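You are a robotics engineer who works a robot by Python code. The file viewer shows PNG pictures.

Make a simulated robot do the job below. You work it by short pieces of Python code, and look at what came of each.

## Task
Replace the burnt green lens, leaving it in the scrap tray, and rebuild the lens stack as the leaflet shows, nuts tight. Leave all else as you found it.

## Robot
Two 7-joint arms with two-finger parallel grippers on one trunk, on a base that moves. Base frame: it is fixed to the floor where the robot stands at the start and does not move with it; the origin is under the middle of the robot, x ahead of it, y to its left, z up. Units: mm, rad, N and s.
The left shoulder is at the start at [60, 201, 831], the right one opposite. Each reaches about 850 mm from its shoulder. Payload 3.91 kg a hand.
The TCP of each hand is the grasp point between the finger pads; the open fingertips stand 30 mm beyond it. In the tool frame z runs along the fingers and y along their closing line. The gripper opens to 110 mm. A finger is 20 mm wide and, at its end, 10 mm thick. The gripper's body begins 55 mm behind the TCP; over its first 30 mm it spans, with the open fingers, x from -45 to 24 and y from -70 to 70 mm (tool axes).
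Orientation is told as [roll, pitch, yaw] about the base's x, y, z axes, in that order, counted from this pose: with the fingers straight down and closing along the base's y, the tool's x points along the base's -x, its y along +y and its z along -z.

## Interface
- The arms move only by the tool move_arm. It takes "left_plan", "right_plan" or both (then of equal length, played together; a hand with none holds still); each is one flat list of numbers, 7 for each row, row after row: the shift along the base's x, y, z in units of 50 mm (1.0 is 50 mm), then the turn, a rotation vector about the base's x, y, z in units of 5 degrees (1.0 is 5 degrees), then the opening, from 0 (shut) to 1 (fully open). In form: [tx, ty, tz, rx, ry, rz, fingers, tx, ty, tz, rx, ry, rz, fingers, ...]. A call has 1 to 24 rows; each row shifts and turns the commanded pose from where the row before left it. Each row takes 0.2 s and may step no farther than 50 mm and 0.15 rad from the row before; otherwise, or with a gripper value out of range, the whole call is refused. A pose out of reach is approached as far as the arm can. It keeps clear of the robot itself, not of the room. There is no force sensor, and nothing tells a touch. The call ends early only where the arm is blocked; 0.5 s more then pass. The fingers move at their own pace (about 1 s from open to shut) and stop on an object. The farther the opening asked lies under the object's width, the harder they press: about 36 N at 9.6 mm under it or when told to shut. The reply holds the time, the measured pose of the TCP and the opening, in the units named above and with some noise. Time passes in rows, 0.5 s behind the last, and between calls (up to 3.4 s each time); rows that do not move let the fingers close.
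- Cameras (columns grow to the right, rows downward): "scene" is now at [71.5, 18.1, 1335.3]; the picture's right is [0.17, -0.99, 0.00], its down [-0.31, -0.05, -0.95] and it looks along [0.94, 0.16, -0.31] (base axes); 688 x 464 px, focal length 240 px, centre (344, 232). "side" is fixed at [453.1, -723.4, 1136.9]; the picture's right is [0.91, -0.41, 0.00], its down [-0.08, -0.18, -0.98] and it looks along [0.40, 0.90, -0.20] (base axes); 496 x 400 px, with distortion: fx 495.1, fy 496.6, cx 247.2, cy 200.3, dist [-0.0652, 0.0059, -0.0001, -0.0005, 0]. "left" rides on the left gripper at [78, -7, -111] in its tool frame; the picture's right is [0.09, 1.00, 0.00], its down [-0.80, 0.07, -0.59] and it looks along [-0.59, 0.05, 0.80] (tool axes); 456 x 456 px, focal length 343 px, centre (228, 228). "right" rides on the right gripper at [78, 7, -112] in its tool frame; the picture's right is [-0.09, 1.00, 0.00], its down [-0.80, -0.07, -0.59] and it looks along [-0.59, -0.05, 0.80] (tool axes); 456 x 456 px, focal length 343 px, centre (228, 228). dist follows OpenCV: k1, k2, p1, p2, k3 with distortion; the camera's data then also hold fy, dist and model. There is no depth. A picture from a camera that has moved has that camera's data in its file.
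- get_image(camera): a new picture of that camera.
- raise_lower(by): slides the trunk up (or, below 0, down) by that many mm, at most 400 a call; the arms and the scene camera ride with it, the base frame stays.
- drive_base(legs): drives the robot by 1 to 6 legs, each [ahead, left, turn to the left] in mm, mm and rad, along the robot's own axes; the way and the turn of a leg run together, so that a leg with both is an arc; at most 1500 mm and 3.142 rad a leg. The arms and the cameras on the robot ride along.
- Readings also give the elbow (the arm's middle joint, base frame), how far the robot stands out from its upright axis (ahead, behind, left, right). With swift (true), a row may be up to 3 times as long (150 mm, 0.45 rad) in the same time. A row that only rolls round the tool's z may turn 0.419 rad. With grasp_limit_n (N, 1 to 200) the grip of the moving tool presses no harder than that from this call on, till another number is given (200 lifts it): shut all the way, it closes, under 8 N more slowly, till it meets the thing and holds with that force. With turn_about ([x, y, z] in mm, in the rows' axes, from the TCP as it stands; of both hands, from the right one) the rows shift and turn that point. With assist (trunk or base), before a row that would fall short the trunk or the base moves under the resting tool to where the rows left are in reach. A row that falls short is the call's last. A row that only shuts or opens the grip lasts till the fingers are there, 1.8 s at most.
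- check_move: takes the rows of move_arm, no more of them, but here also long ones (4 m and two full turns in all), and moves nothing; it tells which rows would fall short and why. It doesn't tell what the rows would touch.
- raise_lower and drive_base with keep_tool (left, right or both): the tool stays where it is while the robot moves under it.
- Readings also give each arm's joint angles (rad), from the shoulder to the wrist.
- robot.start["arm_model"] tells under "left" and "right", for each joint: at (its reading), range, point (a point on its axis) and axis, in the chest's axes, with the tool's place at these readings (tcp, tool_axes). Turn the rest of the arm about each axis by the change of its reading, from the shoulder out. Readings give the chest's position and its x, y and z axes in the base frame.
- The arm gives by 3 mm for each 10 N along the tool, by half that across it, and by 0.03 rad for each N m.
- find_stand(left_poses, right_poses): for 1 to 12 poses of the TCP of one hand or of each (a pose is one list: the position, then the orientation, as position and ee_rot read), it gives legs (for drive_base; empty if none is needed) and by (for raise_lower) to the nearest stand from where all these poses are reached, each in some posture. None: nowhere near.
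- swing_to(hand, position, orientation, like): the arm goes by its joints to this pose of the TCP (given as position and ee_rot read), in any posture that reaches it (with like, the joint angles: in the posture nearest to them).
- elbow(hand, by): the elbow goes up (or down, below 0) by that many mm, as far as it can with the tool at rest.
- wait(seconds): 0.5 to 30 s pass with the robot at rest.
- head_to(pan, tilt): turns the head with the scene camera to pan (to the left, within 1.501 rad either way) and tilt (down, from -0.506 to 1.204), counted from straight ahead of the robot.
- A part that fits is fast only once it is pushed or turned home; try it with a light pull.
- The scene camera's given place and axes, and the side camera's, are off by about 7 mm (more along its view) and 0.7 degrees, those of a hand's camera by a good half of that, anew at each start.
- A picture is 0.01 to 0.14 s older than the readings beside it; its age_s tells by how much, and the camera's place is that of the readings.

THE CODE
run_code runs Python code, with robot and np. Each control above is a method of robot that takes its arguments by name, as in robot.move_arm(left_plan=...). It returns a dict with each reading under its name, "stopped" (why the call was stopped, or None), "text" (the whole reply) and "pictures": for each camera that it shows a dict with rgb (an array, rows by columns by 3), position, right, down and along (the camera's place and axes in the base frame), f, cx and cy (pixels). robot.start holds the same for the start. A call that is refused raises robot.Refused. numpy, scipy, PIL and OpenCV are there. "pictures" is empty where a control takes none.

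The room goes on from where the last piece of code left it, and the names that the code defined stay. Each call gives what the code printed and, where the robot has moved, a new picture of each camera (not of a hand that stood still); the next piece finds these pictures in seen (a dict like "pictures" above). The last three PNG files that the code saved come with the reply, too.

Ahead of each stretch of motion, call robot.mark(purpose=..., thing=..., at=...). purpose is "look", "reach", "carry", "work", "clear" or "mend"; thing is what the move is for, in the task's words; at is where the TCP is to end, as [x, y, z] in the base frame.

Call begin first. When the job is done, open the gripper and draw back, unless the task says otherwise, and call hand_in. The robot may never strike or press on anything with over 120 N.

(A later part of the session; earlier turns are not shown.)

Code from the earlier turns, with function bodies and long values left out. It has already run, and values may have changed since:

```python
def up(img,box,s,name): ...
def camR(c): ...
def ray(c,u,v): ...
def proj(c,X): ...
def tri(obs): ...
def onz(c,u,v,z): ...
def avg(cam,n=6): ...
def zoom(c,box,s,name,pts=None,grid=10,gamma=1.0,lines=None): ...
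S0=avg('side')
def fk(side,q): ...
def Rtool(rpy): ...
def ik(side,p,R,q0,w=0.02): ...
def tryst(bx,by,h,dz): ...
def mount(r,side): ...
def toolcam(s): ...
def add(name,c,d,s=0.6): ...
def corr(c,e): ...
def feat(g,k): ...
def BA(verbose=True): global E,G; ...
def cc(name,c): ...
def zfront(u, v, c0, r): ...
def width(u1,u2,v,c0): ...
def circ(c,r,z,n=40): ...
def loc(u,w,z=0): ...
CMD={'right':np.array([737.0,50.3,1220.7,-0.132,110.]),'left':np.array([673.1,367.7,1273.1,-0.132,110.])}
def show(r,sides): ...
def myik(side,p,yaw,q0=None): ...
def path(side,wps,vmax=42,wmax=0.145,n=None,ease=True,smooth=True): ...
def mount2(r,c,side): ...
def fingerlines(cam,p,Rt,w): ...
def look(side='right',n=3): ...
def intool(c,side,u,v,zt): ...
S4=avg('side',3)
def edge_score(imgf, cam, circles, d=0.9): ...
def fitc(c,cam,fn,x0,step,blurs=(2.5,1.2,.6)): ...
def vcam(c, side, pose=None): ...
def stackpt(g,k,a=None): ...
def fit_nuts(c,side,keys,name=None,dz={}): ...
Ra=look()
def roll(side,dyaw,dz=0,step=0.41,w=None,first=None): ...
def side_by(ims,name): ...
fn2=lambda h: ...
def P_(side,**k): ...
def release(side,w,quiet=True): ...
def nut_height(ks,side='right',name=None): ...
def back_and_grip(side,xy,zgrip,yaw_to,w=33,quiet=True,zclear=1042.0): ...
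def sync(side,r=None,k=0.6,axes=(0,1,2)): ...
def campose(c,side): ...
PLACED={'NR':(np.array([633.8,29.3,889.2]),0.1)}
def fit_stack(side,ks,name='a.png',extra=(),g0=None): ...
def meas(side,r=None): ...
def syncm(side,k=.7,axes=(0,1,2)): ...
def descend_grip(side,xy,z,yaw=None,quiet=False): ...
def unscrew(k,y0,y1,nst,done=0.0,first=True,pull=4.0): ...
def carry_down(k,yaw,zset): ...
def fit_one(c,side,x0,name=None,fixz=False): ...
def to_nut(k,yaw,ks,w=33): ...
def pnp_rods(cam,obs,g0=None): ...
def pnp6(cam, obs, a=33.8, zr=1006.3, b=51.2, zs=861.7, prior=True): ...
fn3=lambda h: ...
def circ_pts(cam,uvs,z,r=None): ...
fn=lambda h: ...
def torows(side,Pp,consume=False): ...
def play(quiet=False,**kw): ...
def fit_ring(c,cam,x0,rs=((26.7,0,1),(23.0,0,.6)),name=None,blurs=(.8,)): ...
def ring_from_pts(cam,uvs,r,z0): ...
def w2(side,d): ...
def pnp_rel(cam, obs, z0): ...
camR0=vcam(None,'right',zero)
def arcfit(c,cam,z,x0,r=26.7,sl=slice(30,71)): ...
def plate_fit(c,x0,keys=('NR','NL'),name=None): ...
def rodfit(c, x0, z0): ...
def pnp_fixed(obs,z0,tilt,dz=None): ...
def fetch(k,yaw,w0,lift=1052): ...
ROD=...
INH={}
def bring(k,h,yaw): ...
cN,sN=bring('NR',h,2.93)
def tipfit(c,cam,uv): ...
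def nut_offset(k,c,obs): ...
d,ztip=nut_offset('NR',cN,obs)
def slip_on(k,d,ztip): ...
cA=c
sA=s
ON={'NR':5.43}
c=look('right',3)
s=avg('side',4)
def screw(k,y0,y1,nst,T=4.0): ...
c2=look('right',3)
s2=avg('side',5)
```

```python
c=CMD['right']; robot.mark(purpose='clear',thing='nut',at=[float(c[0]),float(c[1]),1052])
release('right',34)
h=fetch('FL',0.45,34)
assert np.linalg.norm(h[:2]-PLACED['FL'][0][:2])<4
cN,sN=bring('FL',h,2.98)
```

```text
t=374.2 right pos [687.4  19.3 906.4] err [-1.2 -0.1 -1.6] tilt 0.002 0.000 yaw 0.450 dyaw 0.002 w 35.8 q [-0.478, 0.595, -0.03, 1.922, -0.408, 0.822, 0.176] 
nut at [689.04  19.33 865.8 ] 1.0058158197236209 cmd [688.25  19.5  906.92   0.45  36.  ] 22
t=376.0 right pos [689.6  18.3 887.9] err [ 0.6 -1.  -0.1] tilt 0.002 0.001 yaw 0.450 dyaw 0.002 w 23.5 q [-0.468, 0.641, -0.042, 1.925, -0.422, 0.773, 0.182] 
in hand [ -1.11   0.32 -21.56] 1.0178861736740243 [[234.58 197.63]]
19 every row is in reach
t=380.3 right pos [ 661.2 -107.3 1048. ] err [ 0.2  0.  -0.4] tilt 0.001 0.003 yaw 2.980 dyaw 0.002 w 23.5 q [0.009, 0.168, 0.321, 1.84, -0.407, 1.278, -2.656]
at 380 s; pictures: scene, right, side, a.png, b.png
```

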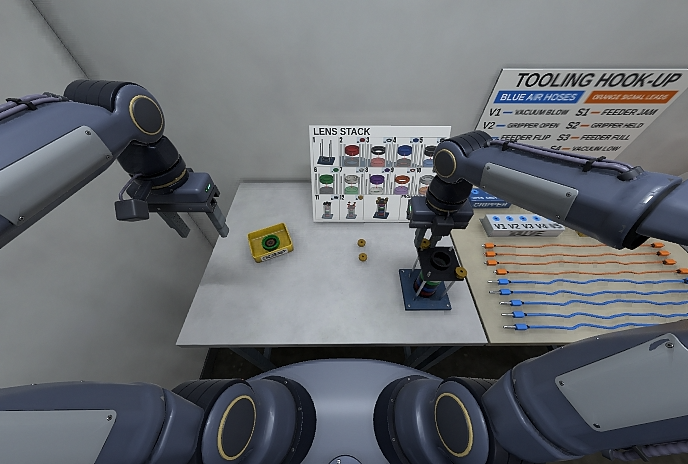

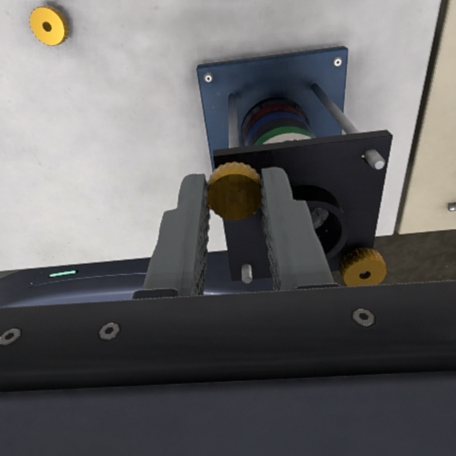

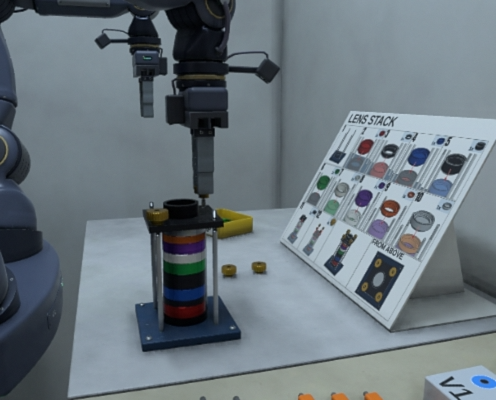

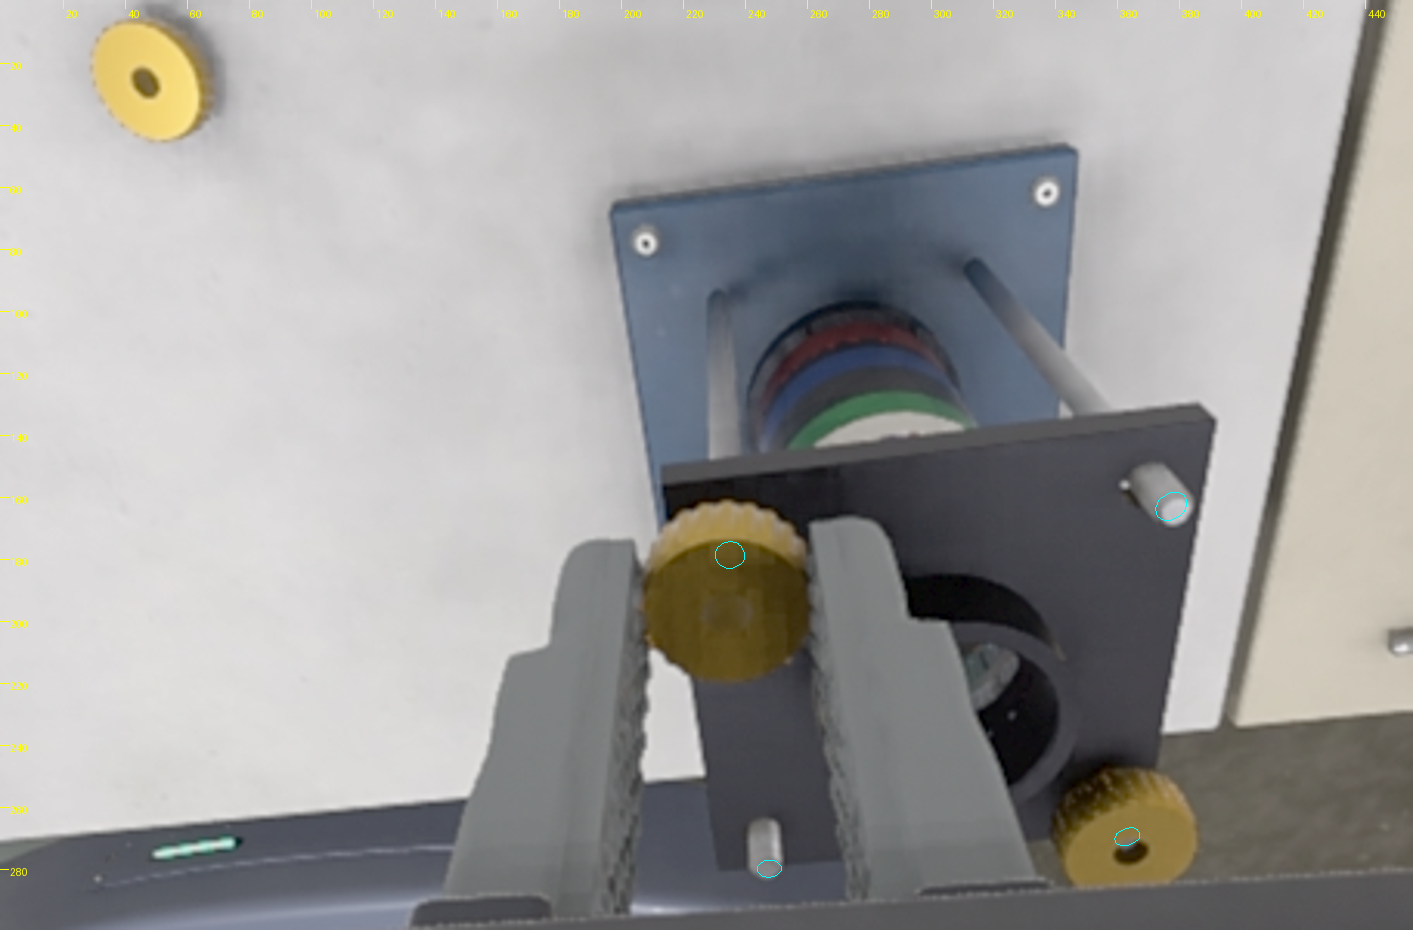

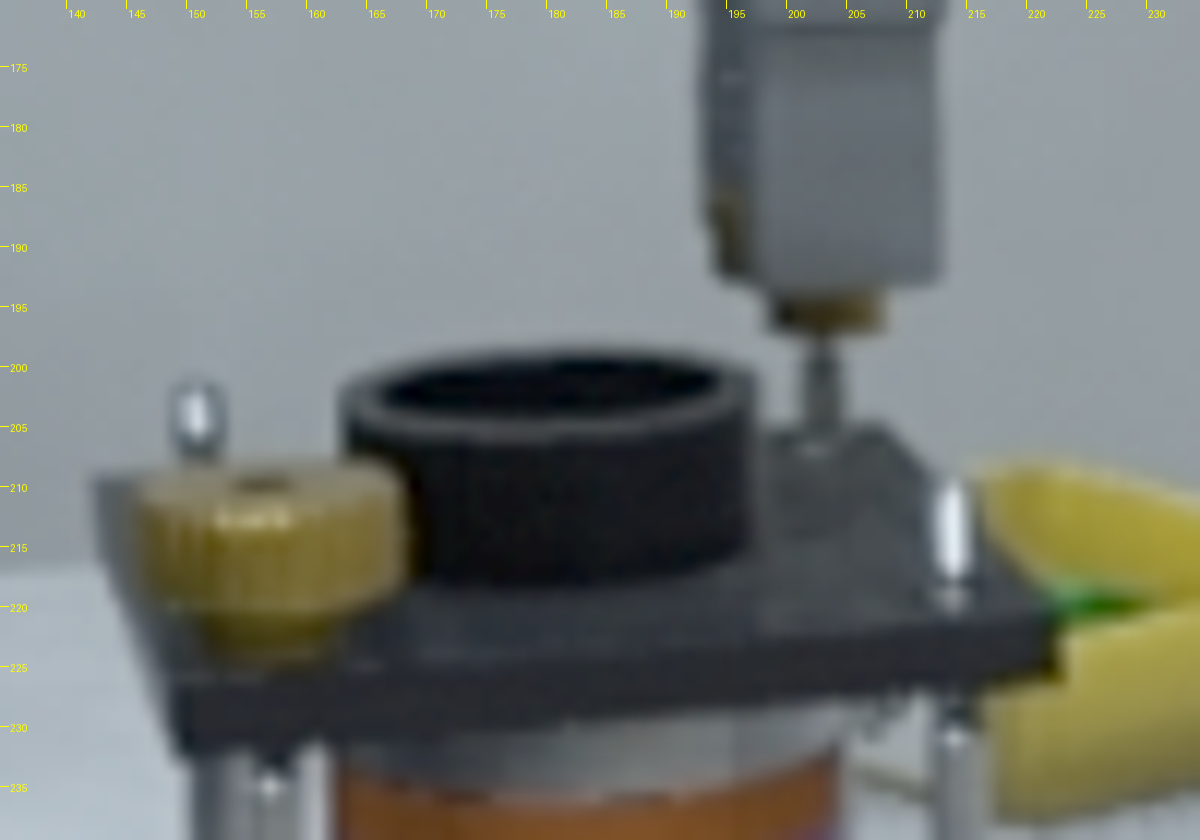

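```python
cam=vcam(cN,'right')
obs=dict(rFR=(378.2,163.8),rNL=(247.2,280.3),sFL=(208,78),sFR=(337.3,61.7))
d,ztip=nut_offset('FL',cN,obs)
assert np.linalg.norm(d)<2
d=(d+np.array([-.5,d[1]]))/2
robot.mark(purpose='carry',thing='nut',at=[661,-107.3,1036])
def slip_on(k,d,ztip):
    xy=CMD['right'][:2]+d; zt=ztip+17-INH[k][2]   # TCP height at which the nut meets the tip
    z0=CMD['right'][2]
    r=play(right=[P_('right',xy=xy,z=z) for z in (z0-.3,min(z0-.5,zt+1),zt-2,zt-5)]); p=meas('right'); print('entered',p,'tip contact would be at',zt)
    if p[2]>zt-2.6: return False
    zs=zt-8.5
    r=play(right=[P_('right',z=z) for z in (zs,zs-2.3)]); p=meas('right'); print('at thread',p,'expected',zs)
    return True
ok=slip_on('FL',d,ztip)
c=look('right',3); s=avg('side',4)
side_by([zoom(x,(195,150,275,230),8,None,gamma=.55) for x in (cN,c)],'a.png')
zoom(s,(135,170,235,240),12,'b.png',gamma=.6,grid=5)
```

```text
pose [622.7015, -136.6321, 0.2387, -0.1285, -0.0018, 0.003] [ 0.1  0.3  0.1 -0.3 -0.3  0.1  0.  -0.1 -0.2  0.4] tip [ 660.55 -107.44 1006.37] nut [ 662.67 -107.02] corr [-2.12 -0.42] gap 4.5218922496733285
Traceback (most recent call last):
  File "code78", line 5, in <module>
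    assert np.linalg.norm(d)<2
           ^^^^^^^^^^^^^^^^^^^
AssertionError
at 380 s; pictures: none, as the robot has not moved
```

```python
uv=proj(camR0,INH['FL'])[0]; INH['FL']=onz(camR0,*uv,-23.0); print(INH['FL'])
d,ztip=nut_offset('FL',cN,obs)
robot.mark(purpose='carry',thing='nut',at=[661,-107.3,1036])
def slip_on(k,d,ztip):
    xy=CMD['right'][:2]+d; zt=ztip+16-INH[k][2]   # TCP height at which the nut meets the tip
    z0=CMD['right'][2]
    r=play(right=[P_('right',xy=xy,z=z) for z in (z0-.3,min(z0-.5,zt+1),zt-2,zt-5)]); p=meas('right'); print('entered',p,'tip contact would be at',zt)
    if p[2]>zt-2.6: return False
    zs=zt-8.3
    r=play(right=[P_('right',z=z) for z in (zs,zs-2.5)]); p=meas('right'); print('at thread',p,'expected',zs)
    return True
ok=slip_on('FL',np.array([-.9,-.3]),ztip)
c=look('right',3); s=avg('side',4)
side_by([zoom(x,(195,150,275,230),8,None,gamma=.55) for x in (cN,c)],'a.png')
zoom(s,(135,170,235,240),12,'b.png',gamma=.6,grid=5)
```

```text
[ -0.26   0.29 -23.  ]
pose [622.7015, -136.6321, 0.2387, -0.1285, -0.0018, 0.003] [ 0.1  0.3  0.1 -0.3 -0.3  0.1  0.  -0.1 -0.2  0.4] tip [ 660.55 -107.44 1006.37] nut [ 661.84 -106.85] corr [-1.28 -0.59] gap 3.0843922496733285
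t=381.3 right pos [ 661.8 -107.4 1041.6] err [ 1.1 -0.6  1.2] tilt 0.002 0.003 yaw 2.980 dyaw -0.001 w 23.5 q [0.012, 0.173, 0.318, 1.854, -0.412, 1.257, -2.653] 
entered [ 661.85 -107.4  1041.3 ] tip contact would be at 1045.3743577503267
t=382.0 right pos [ 660.3 -106.6 1037.8] err [-0.4  0.2  3.2] tilt 0.002 0.003 yaw 2.980 dyaw -0.001 w 23.5 q [0.016, 0.176, 0.316, 1.866, -0.415, 1.241, -2.651] 
at thread [ 660.6  -106.35 1037.85] expected 1037.0743577503267
at 382 s; pictures: scene, right, side, a.png, b.png
```

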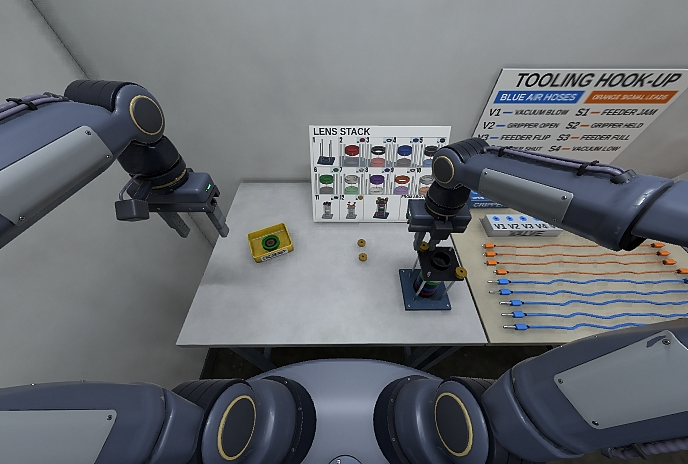

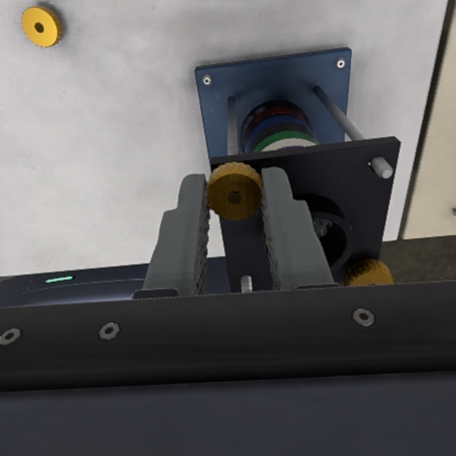

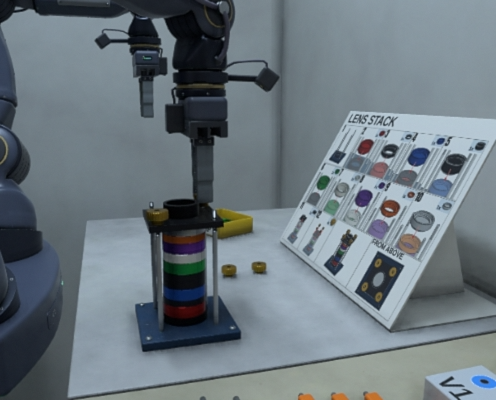

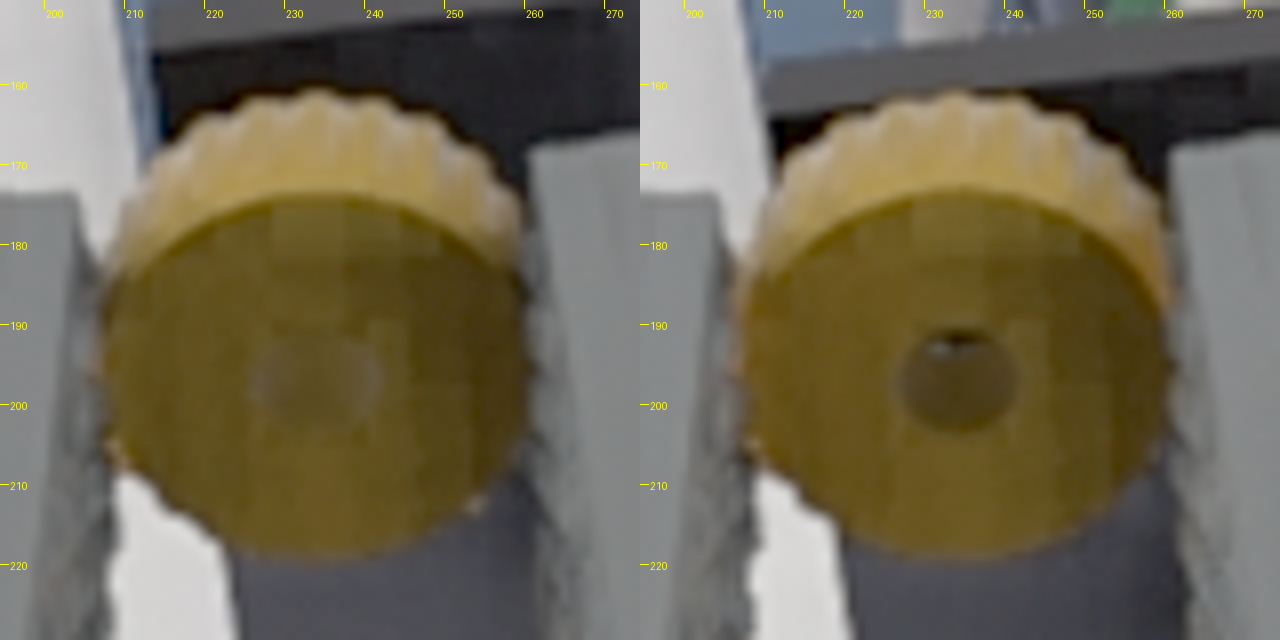

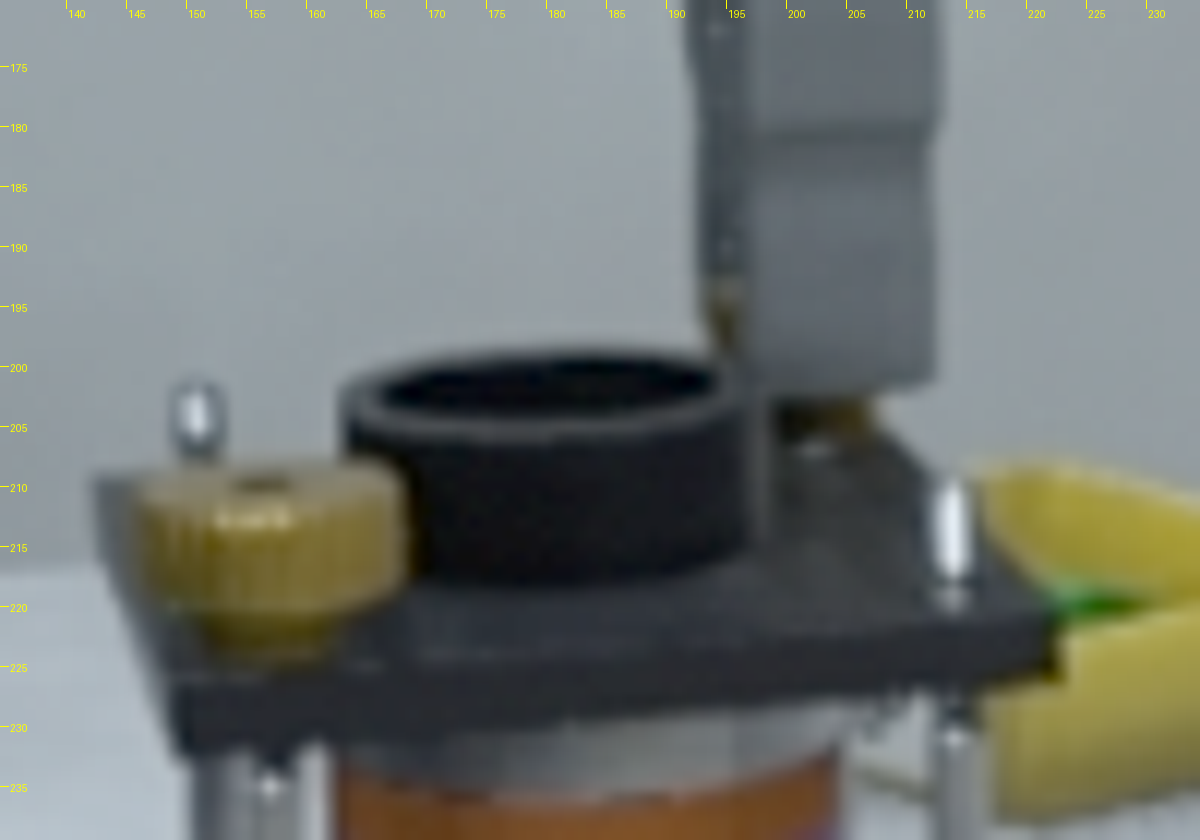

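```python
robot.mark(purpose='work',thing='nut',at=[661,-107.3,1032.5])
cA=c
r=play(right=roll('right',-5.43,dz=-0.3)); print(meas('right')); ON['FL']=5.43
c1=look('right',2)
screw('FL',2.98,-2.45,3)
c2=look('right',3); s2=avg('side',5)
side_by([zoom(x,(205,165,265,225),8,None,gamma=.55) for x in (cA,c1,c2)],'a.png')
side_by([zoom(x,(135,185,230,240),7.8,None,gamma=.6,grid=5) for x in (S0,s2)],'b.png')
```

```text
t=385.2 right pos [ 660.6 -107.6 1036.8] err [-0.1 -0.8  2.5] tilt -0.001 0.001 yaw -2.450 dyaw 0.009 w 23.5 q [-0.419, 0.175, -0.182, 1.862, -0.328, 1.213, 2.681] 
[ 660.3 -107.7 1036.9]
FL t 393.9 turns 1.73 grip [ 660.4 -106.6 1035.1] end [ 660.4 -107.7 1034.2] dyaw 0.001 q7 2.691 w 23.1
FL t 402.7 turns 2.59 grip [ 662.  -106.7 1033.7] end [ 661.  -106.4 1034.1] dyaw -0.003 q7 2.693 w 24.0
FL t 410.8 turns 3.46 grip [ 661.9 -107.  1035.2] end [ 659.7 -107.3 1035.2] dyaw 0.007 q7 2.679 w 23.2
at 411 s; pictures: scene, right, side, a.png, b.png
```

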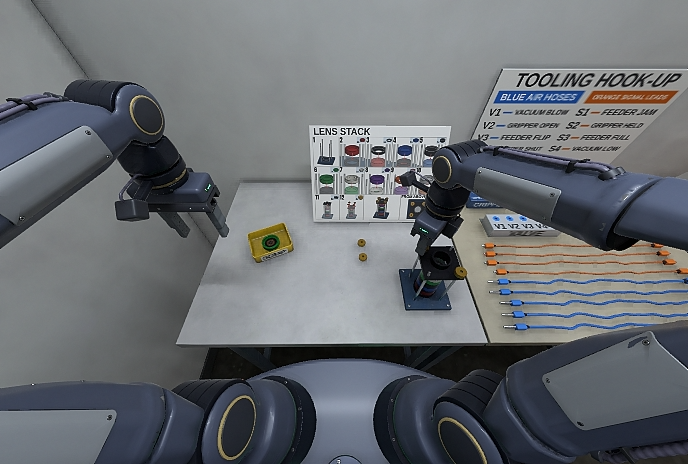

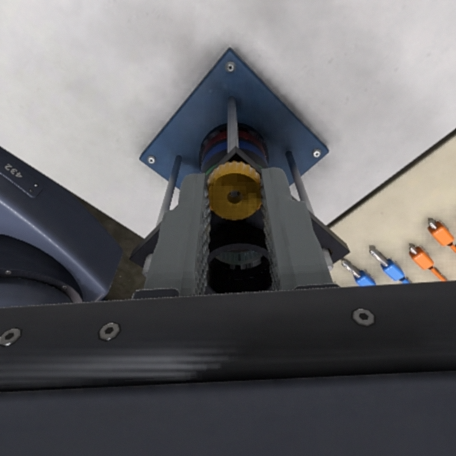

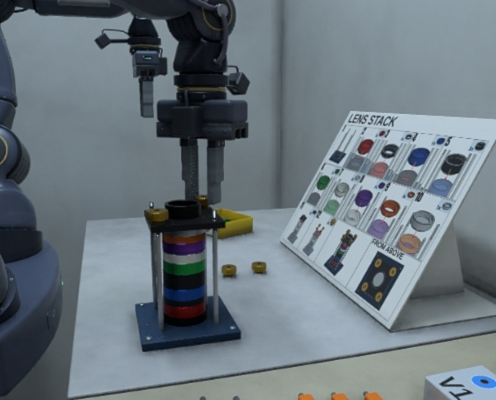

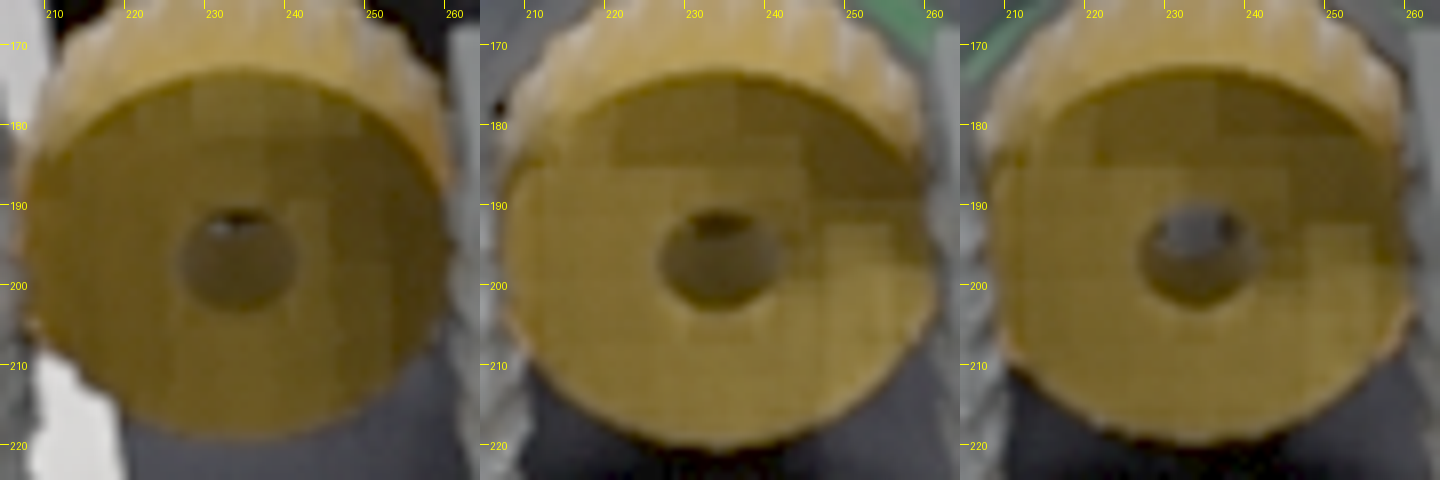

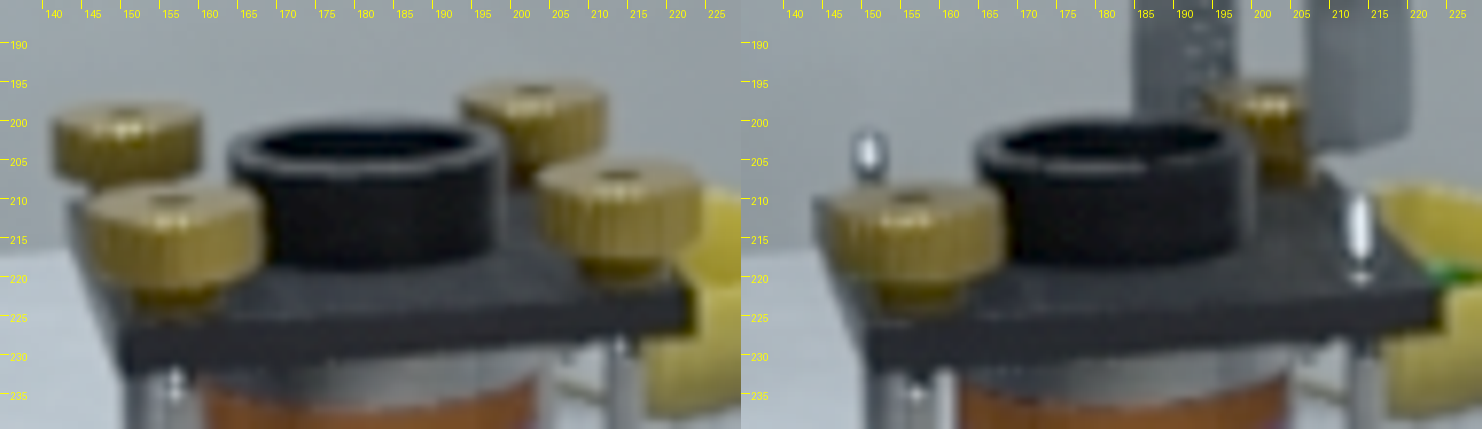

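```python
c=CMD['right']; robot.mark(purpose='clear',thing='nut',at=[float(c[0]),float(c[1]),1052])
release('right',34)
h=fetch('NL',0.45,34)
assert np.linalg.norm(h[:2]-PLACED['NL'][0][:2])<4
h[:2]+=w2('right',[.5,0])
cN,sN=bring('NL',h,3.02)
```

```text
t=417.0 right pos [744.4  11.5 908.2] err [ 0.2 -0.3  0.2] tilt -0.001 0.000 yaw 0.450 dyaw 0.003 w 36.1 q [-0.272, 0.696, 0.169, 1.717, -0.538, 0.953, 0.188] 
nut at [743.75  13.03 865.8 ] 0.9679867535326371 cmd [744.76  11.24 908.17   0.45  36.  ] 22
t=419.0 right pos [743.   12.8 887.7] err [-1.2 -0.5 -0.3] tilt -0.001 0.000 yaw 0.450 dyaw 0.003 w 23.2 q [-0.272, 0.735, 0.154, 1.733, -0.557, 0.901, 0.208] 
in hand [ -0.18   0.22 -21.52] 1.0394366938289024 [[234.51 199.54]]
19 every row is in reach
t=423.2 right pos [ 594.3  -98.1 1049.7] err [0.9 0.9 1.4] tilt 0.000 -0.005 yaw 3.020 dyaw 0.006 w 23.2 q [0.208, -0.024, 0.538, 2.033, -0.333, 1.265, -2.705]
at 423 s; pictures: scene, right, side, a.png, b.png
```

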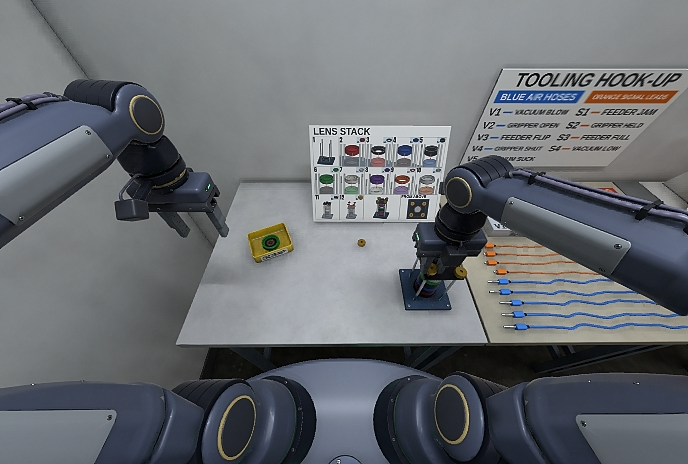

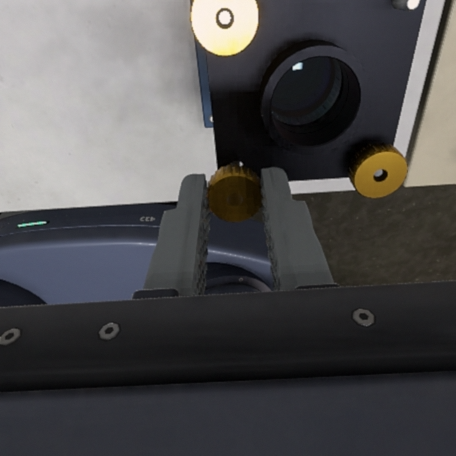

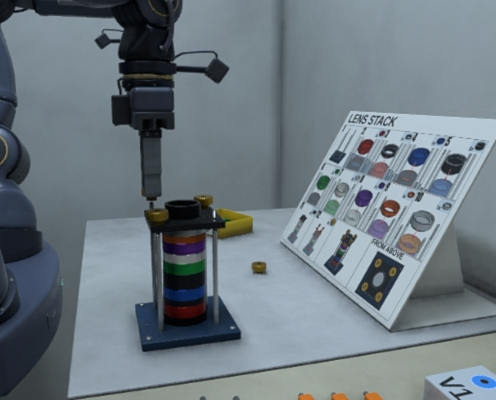

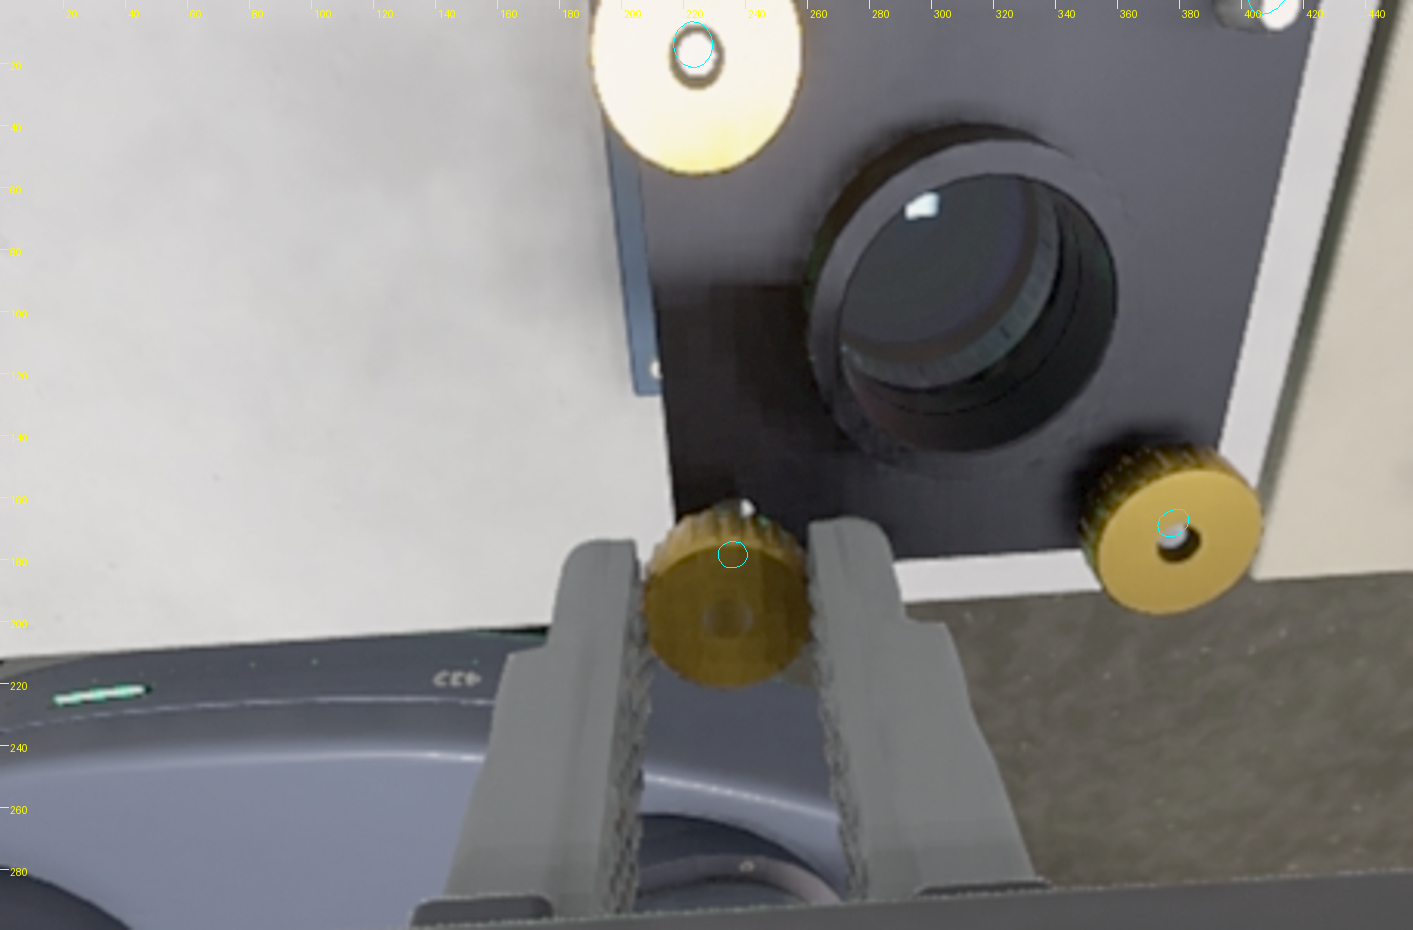

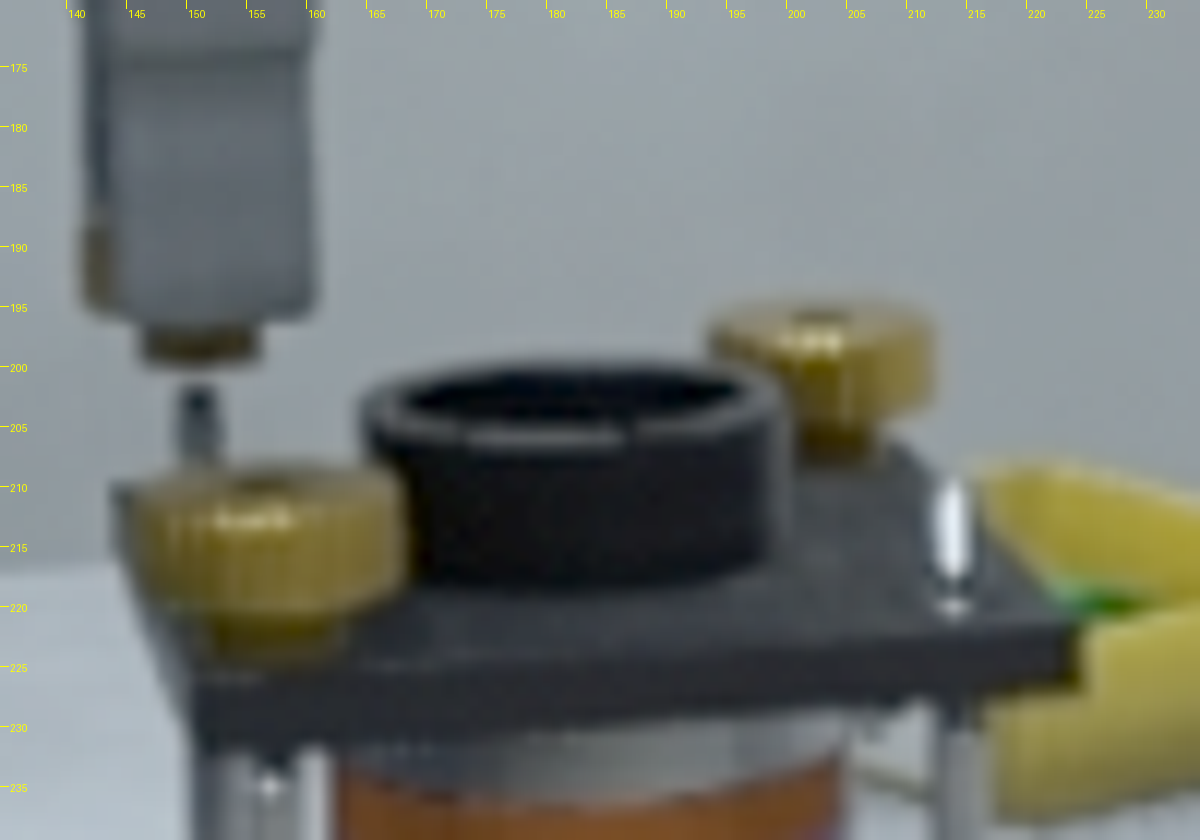

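```python
uv=proj(camR0,INH['NL'])[0]; INH['NL']=onz(camR0,*uv,-22.6); print(INH['NL'])
cam=vcam(cN,'right')
fn=lambda g:[(circ(stackpt(g,k),rr,g[2],60),w) for k in ('FL','NR') for rr,w in ((12,1),(3.2,.7))]
g,s=fitc(cN,cam,fn,[622,-137,1010.7,-.128],[1,1,1,.01]); print(g.round(3).tolist(),s)
tip=stackpt(g,'NL'); nut=CMD['right'][:2]+w2('right',INH['NL']); print(tip,nut,tip-nut,'gap',CMD['right'][2]-22.6-16-(g[2]-4.5))
d2,ztip=nut_offset('NL',cN,dict(rFL=(224.3,17),rFR=(411.5,2.5),rNR=(377.7,170.7)))
zoom(cN,(170,0,430,230),5,'a.png',gamma=.6,grid=20,lines=[proj(cam,X) for X,w in fn(g)])
```

```text
[  0.47   0.19 -22.6 ]
[621.993, -136.565, 1011.673, -0.134] 2.8371235543000597
[593.01 -98.55] [593.82 -97.94] [-0.81 -0.61] gap 3.197523212336705
pose [621.8518, -136.6536, 1.1127, -0.1353, -0.0004, -0.0004] [ 0.5  0.4 -0.1 -0.7 -0.5  0.5 -0.1 -0. ] tip [ 592.92  -98.6  1007.39] nut [593.82 -97.94] corr [-0.9  -0.66] gap 2.9851710069546016
at 423 s; pictures: a.png
```

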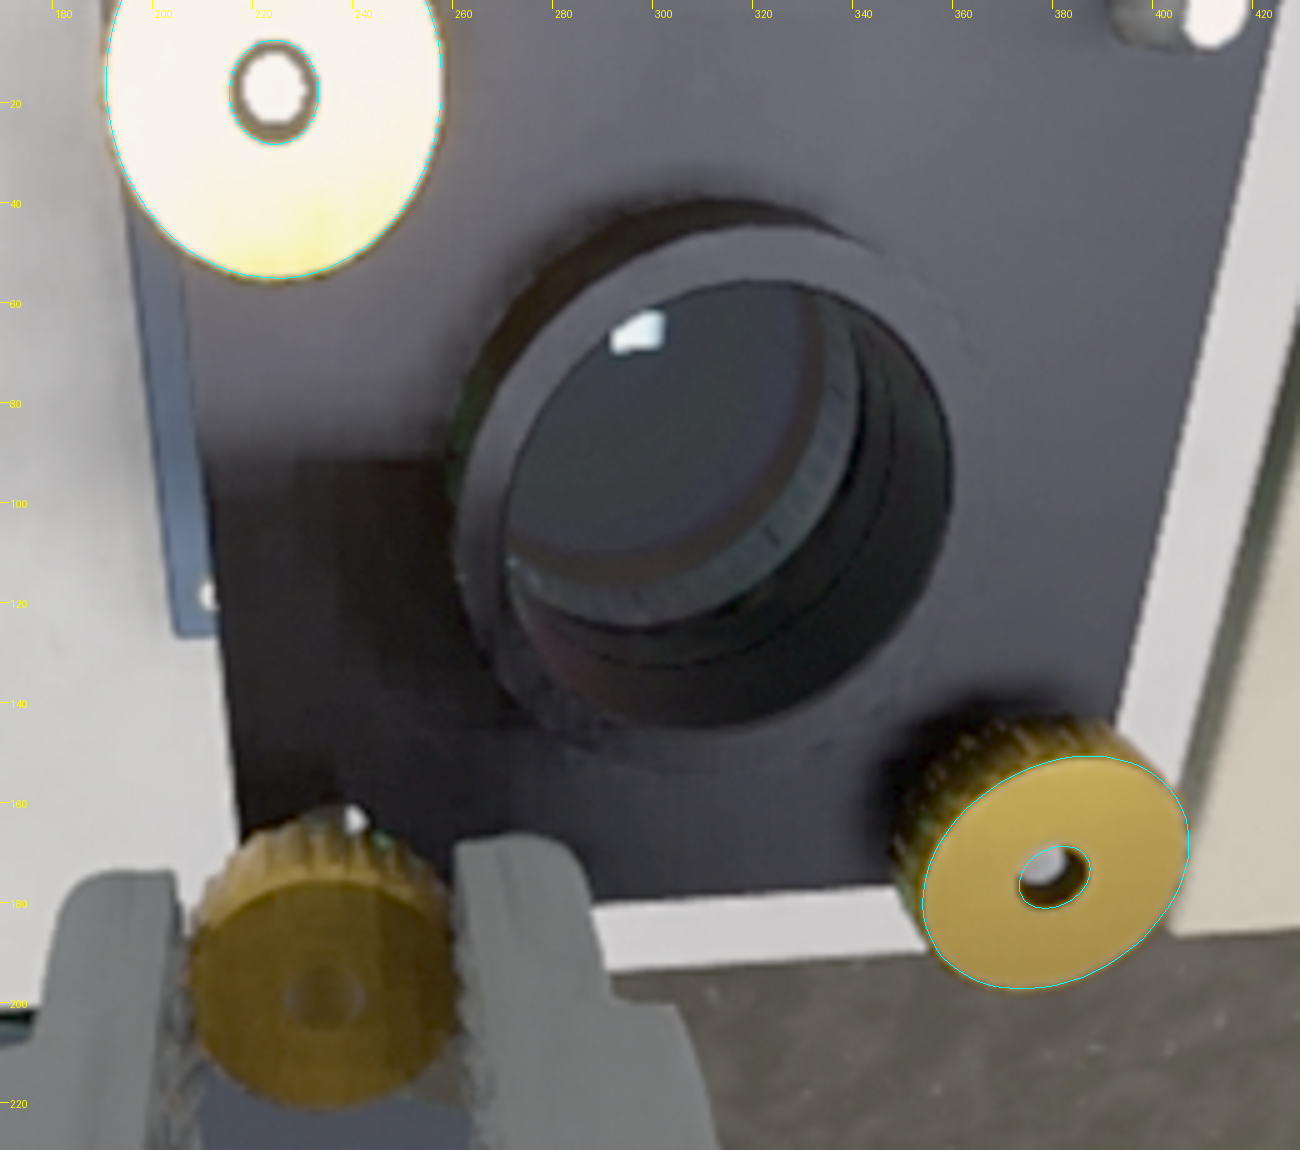

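```python
ok=slip_on('NL',np.array([-.5,-.6]),ztip-.3); assert ok
cA=look('right',3)
robot.mark(purpose='work',thing='nut',at=[593.4,-99,1032.5])
r=play(right=roll('right',-4.35,dz=-0.2)); print(meas('right')); ON['NL']=4.35
c1=look('right',2)
screw('NL',3.02,-1.33,4)
c2=look('right',3); s2=avg('side',5)
side_by([zoom(x,(205,165,265,225),8,None,gamma=.55) for x in (cA,c1,c2)],'a.png')
side_by([zoom(x,(135,185,230,240),7.8,None,gamma=.6,grid=5) for x in (S0,s2)],'b.png')
```

```text
t=424.6 right pos [ 593.4  -99.6 1041. ] err [-0.4 -1.2  0.3] tilt 0.000 -0.003 yaw 3.020 dyaw 0.001 w 23.2 q [0.211, -0.019, 0.532, 2.054, -0.34, 1.239, -2.702] 
entered [ 593.5   -98.85 1041.  ] tip contact would be at 1045.6858289930456
t=425.2 right pos [ 594.   -98.6 1037.4] err [ 0.2 -0.2  2.5] tilt 0.000 -0.005 yaw 3.020 dyaw 0.005 w 23.2 q [0.213, -0.012, 0.531, 2.061, -0.344, 1.227, -2.698] 
at thread [ 593.7  -98.5 1037. ] expected 1037.3858289930456
t=427.8 right pos [ 593.6  -99.1 1036.3] err [-0.2 -0.7  1.6] tilt 0.003 0.002 yaw -1.330 dyaw 0.011 w 23.0 q [0.171, -0.017, 0.487, 2.066, -0.344, 1.22, 1.642] 
[ 593.65  -98.65 1036.7 ]
NL t 435.5 turns 1.38 grip [ 593.2  -98.4 1036.2] end [ 593.   -99.4 1035.4] dyaw -0.003 q7 1.662 w 23.0
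NL t 442.8 turns 2.08 grip [ 594.3  -97.9 1035.3] end [ 592.6  -98.7 1034.7] dyaw 0.002 q7 1.655 w 22.7
NL t 450.2 turns 2.77 grip [ 593.8  -97.8 1033.9] end [ 593.   -98.6 1033.1] dyaw 0.004 q7 1.66 w 23.1
NL t 457.7 turns 3.46 grip [ 594.7  -98.6 1032.6] end [ 592.8  -98.  1031.4] dyaw 0.002 q7 1.663 w 23.0
at 458 s; pictures: scene, right, side, a.png, b.png
```

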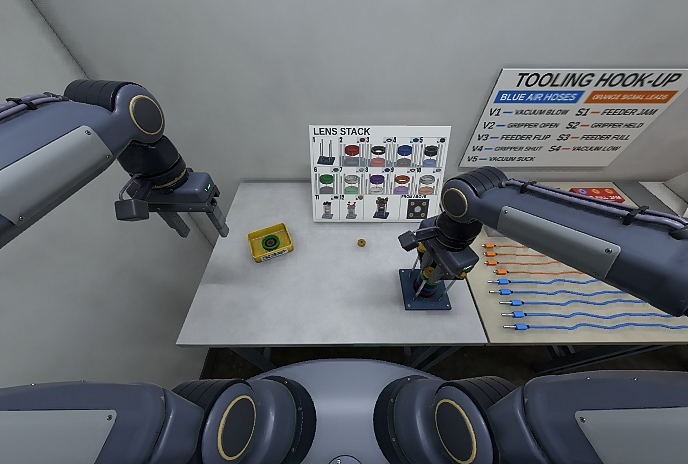

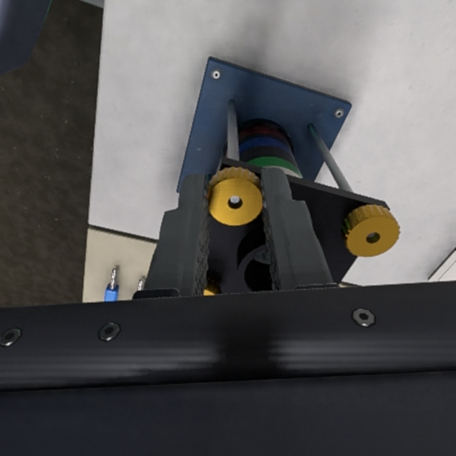

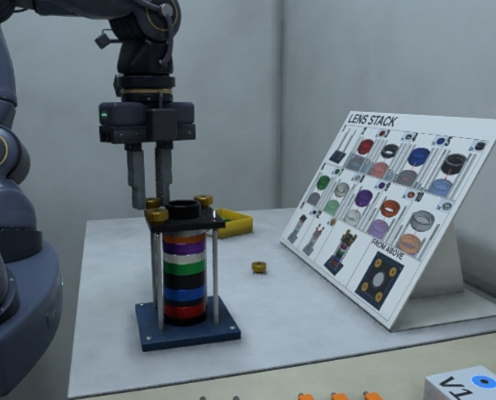

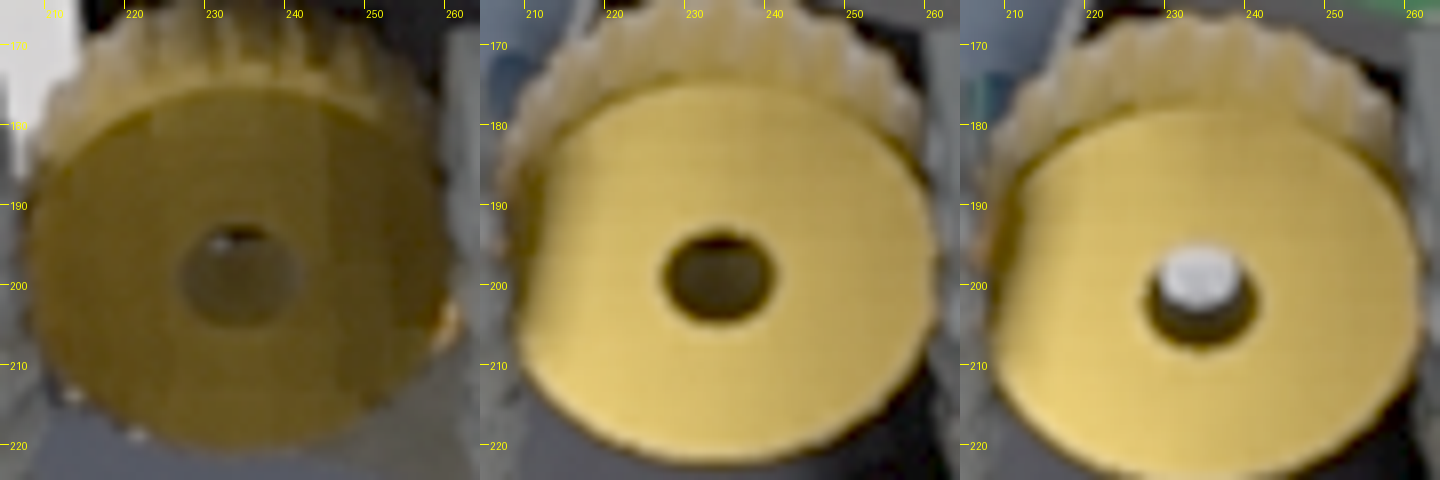

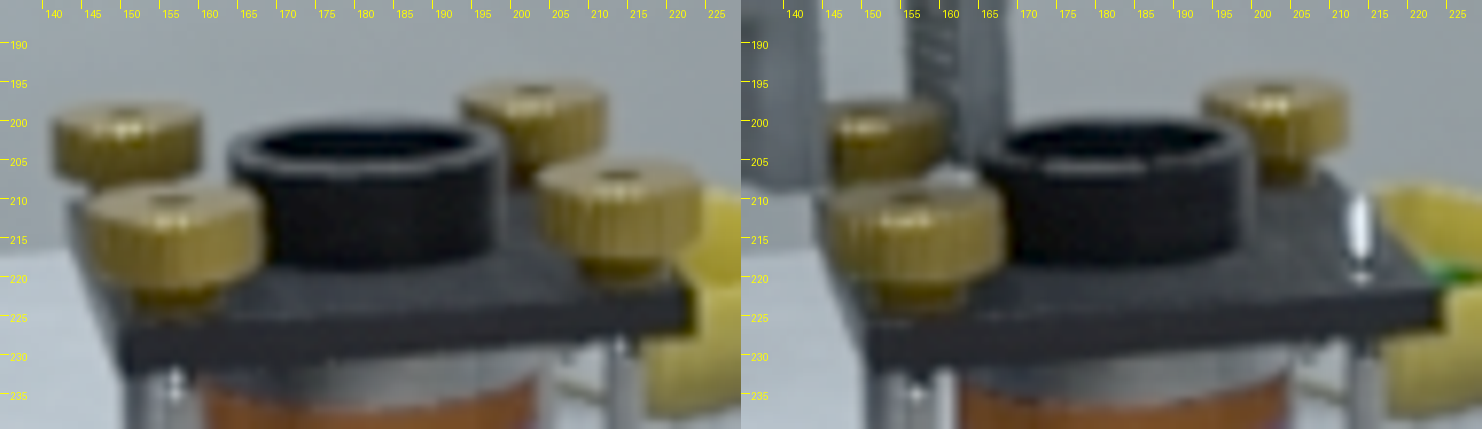

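```python
c=CMD['right']; robot.mark(purpose='clear',thing='nut',at=[float(c[0]),float(c[1]),1052])
release('right',34)
h=fetch('FR',0.45,34)
assert np.linalg.norm(h[:2]-PLACED['FR'][0][:2])<4
cN,sN=bring('FR',h,2.84)
```

```text
t=461.9 right pos [795.2   7.1 908.9] err [-0.9  0.2  0.9] tilt 0.001 -0.001 yaw 0.450 dyaw 0.009 w 36.1 q [-0.079, 0.836, 0.433, 1.511, -0.724, 1.119, 0.229] 
nut at [796.26   6.93 865.8 ] 0.9890835991038716 cmd [795.9    6.69 908.17   0.45  36.  ] 14
t=463.6 right pos [797.1   6.6 887.8] err [ 0.8 -0.3 -0.2] tilt 0.001 0.001 yaw 0.450 dyaw 0.007 w 23.2 q [-0.077, 0.871, 0.412, 1.518, -0.742, 1.079, 0.241] 
in hand [ -1.01   0.19 -21.95] 0.9766604493853537 [[234.28 197.39]]
18 every row is in reach
t=467.6 right pos [ 654.8 -173.9 1047.7] err [ 2.3  0.2 -1. ] tilt -0.002 -0.003 yaw 2.840 dyaw 0.006 w 23.2 q [0.815, 0.18, 1.014, 1.822, -0.51, 1.332, -2.63]
at 468 s; pictures: scene, right, side, a.png, b.png
```

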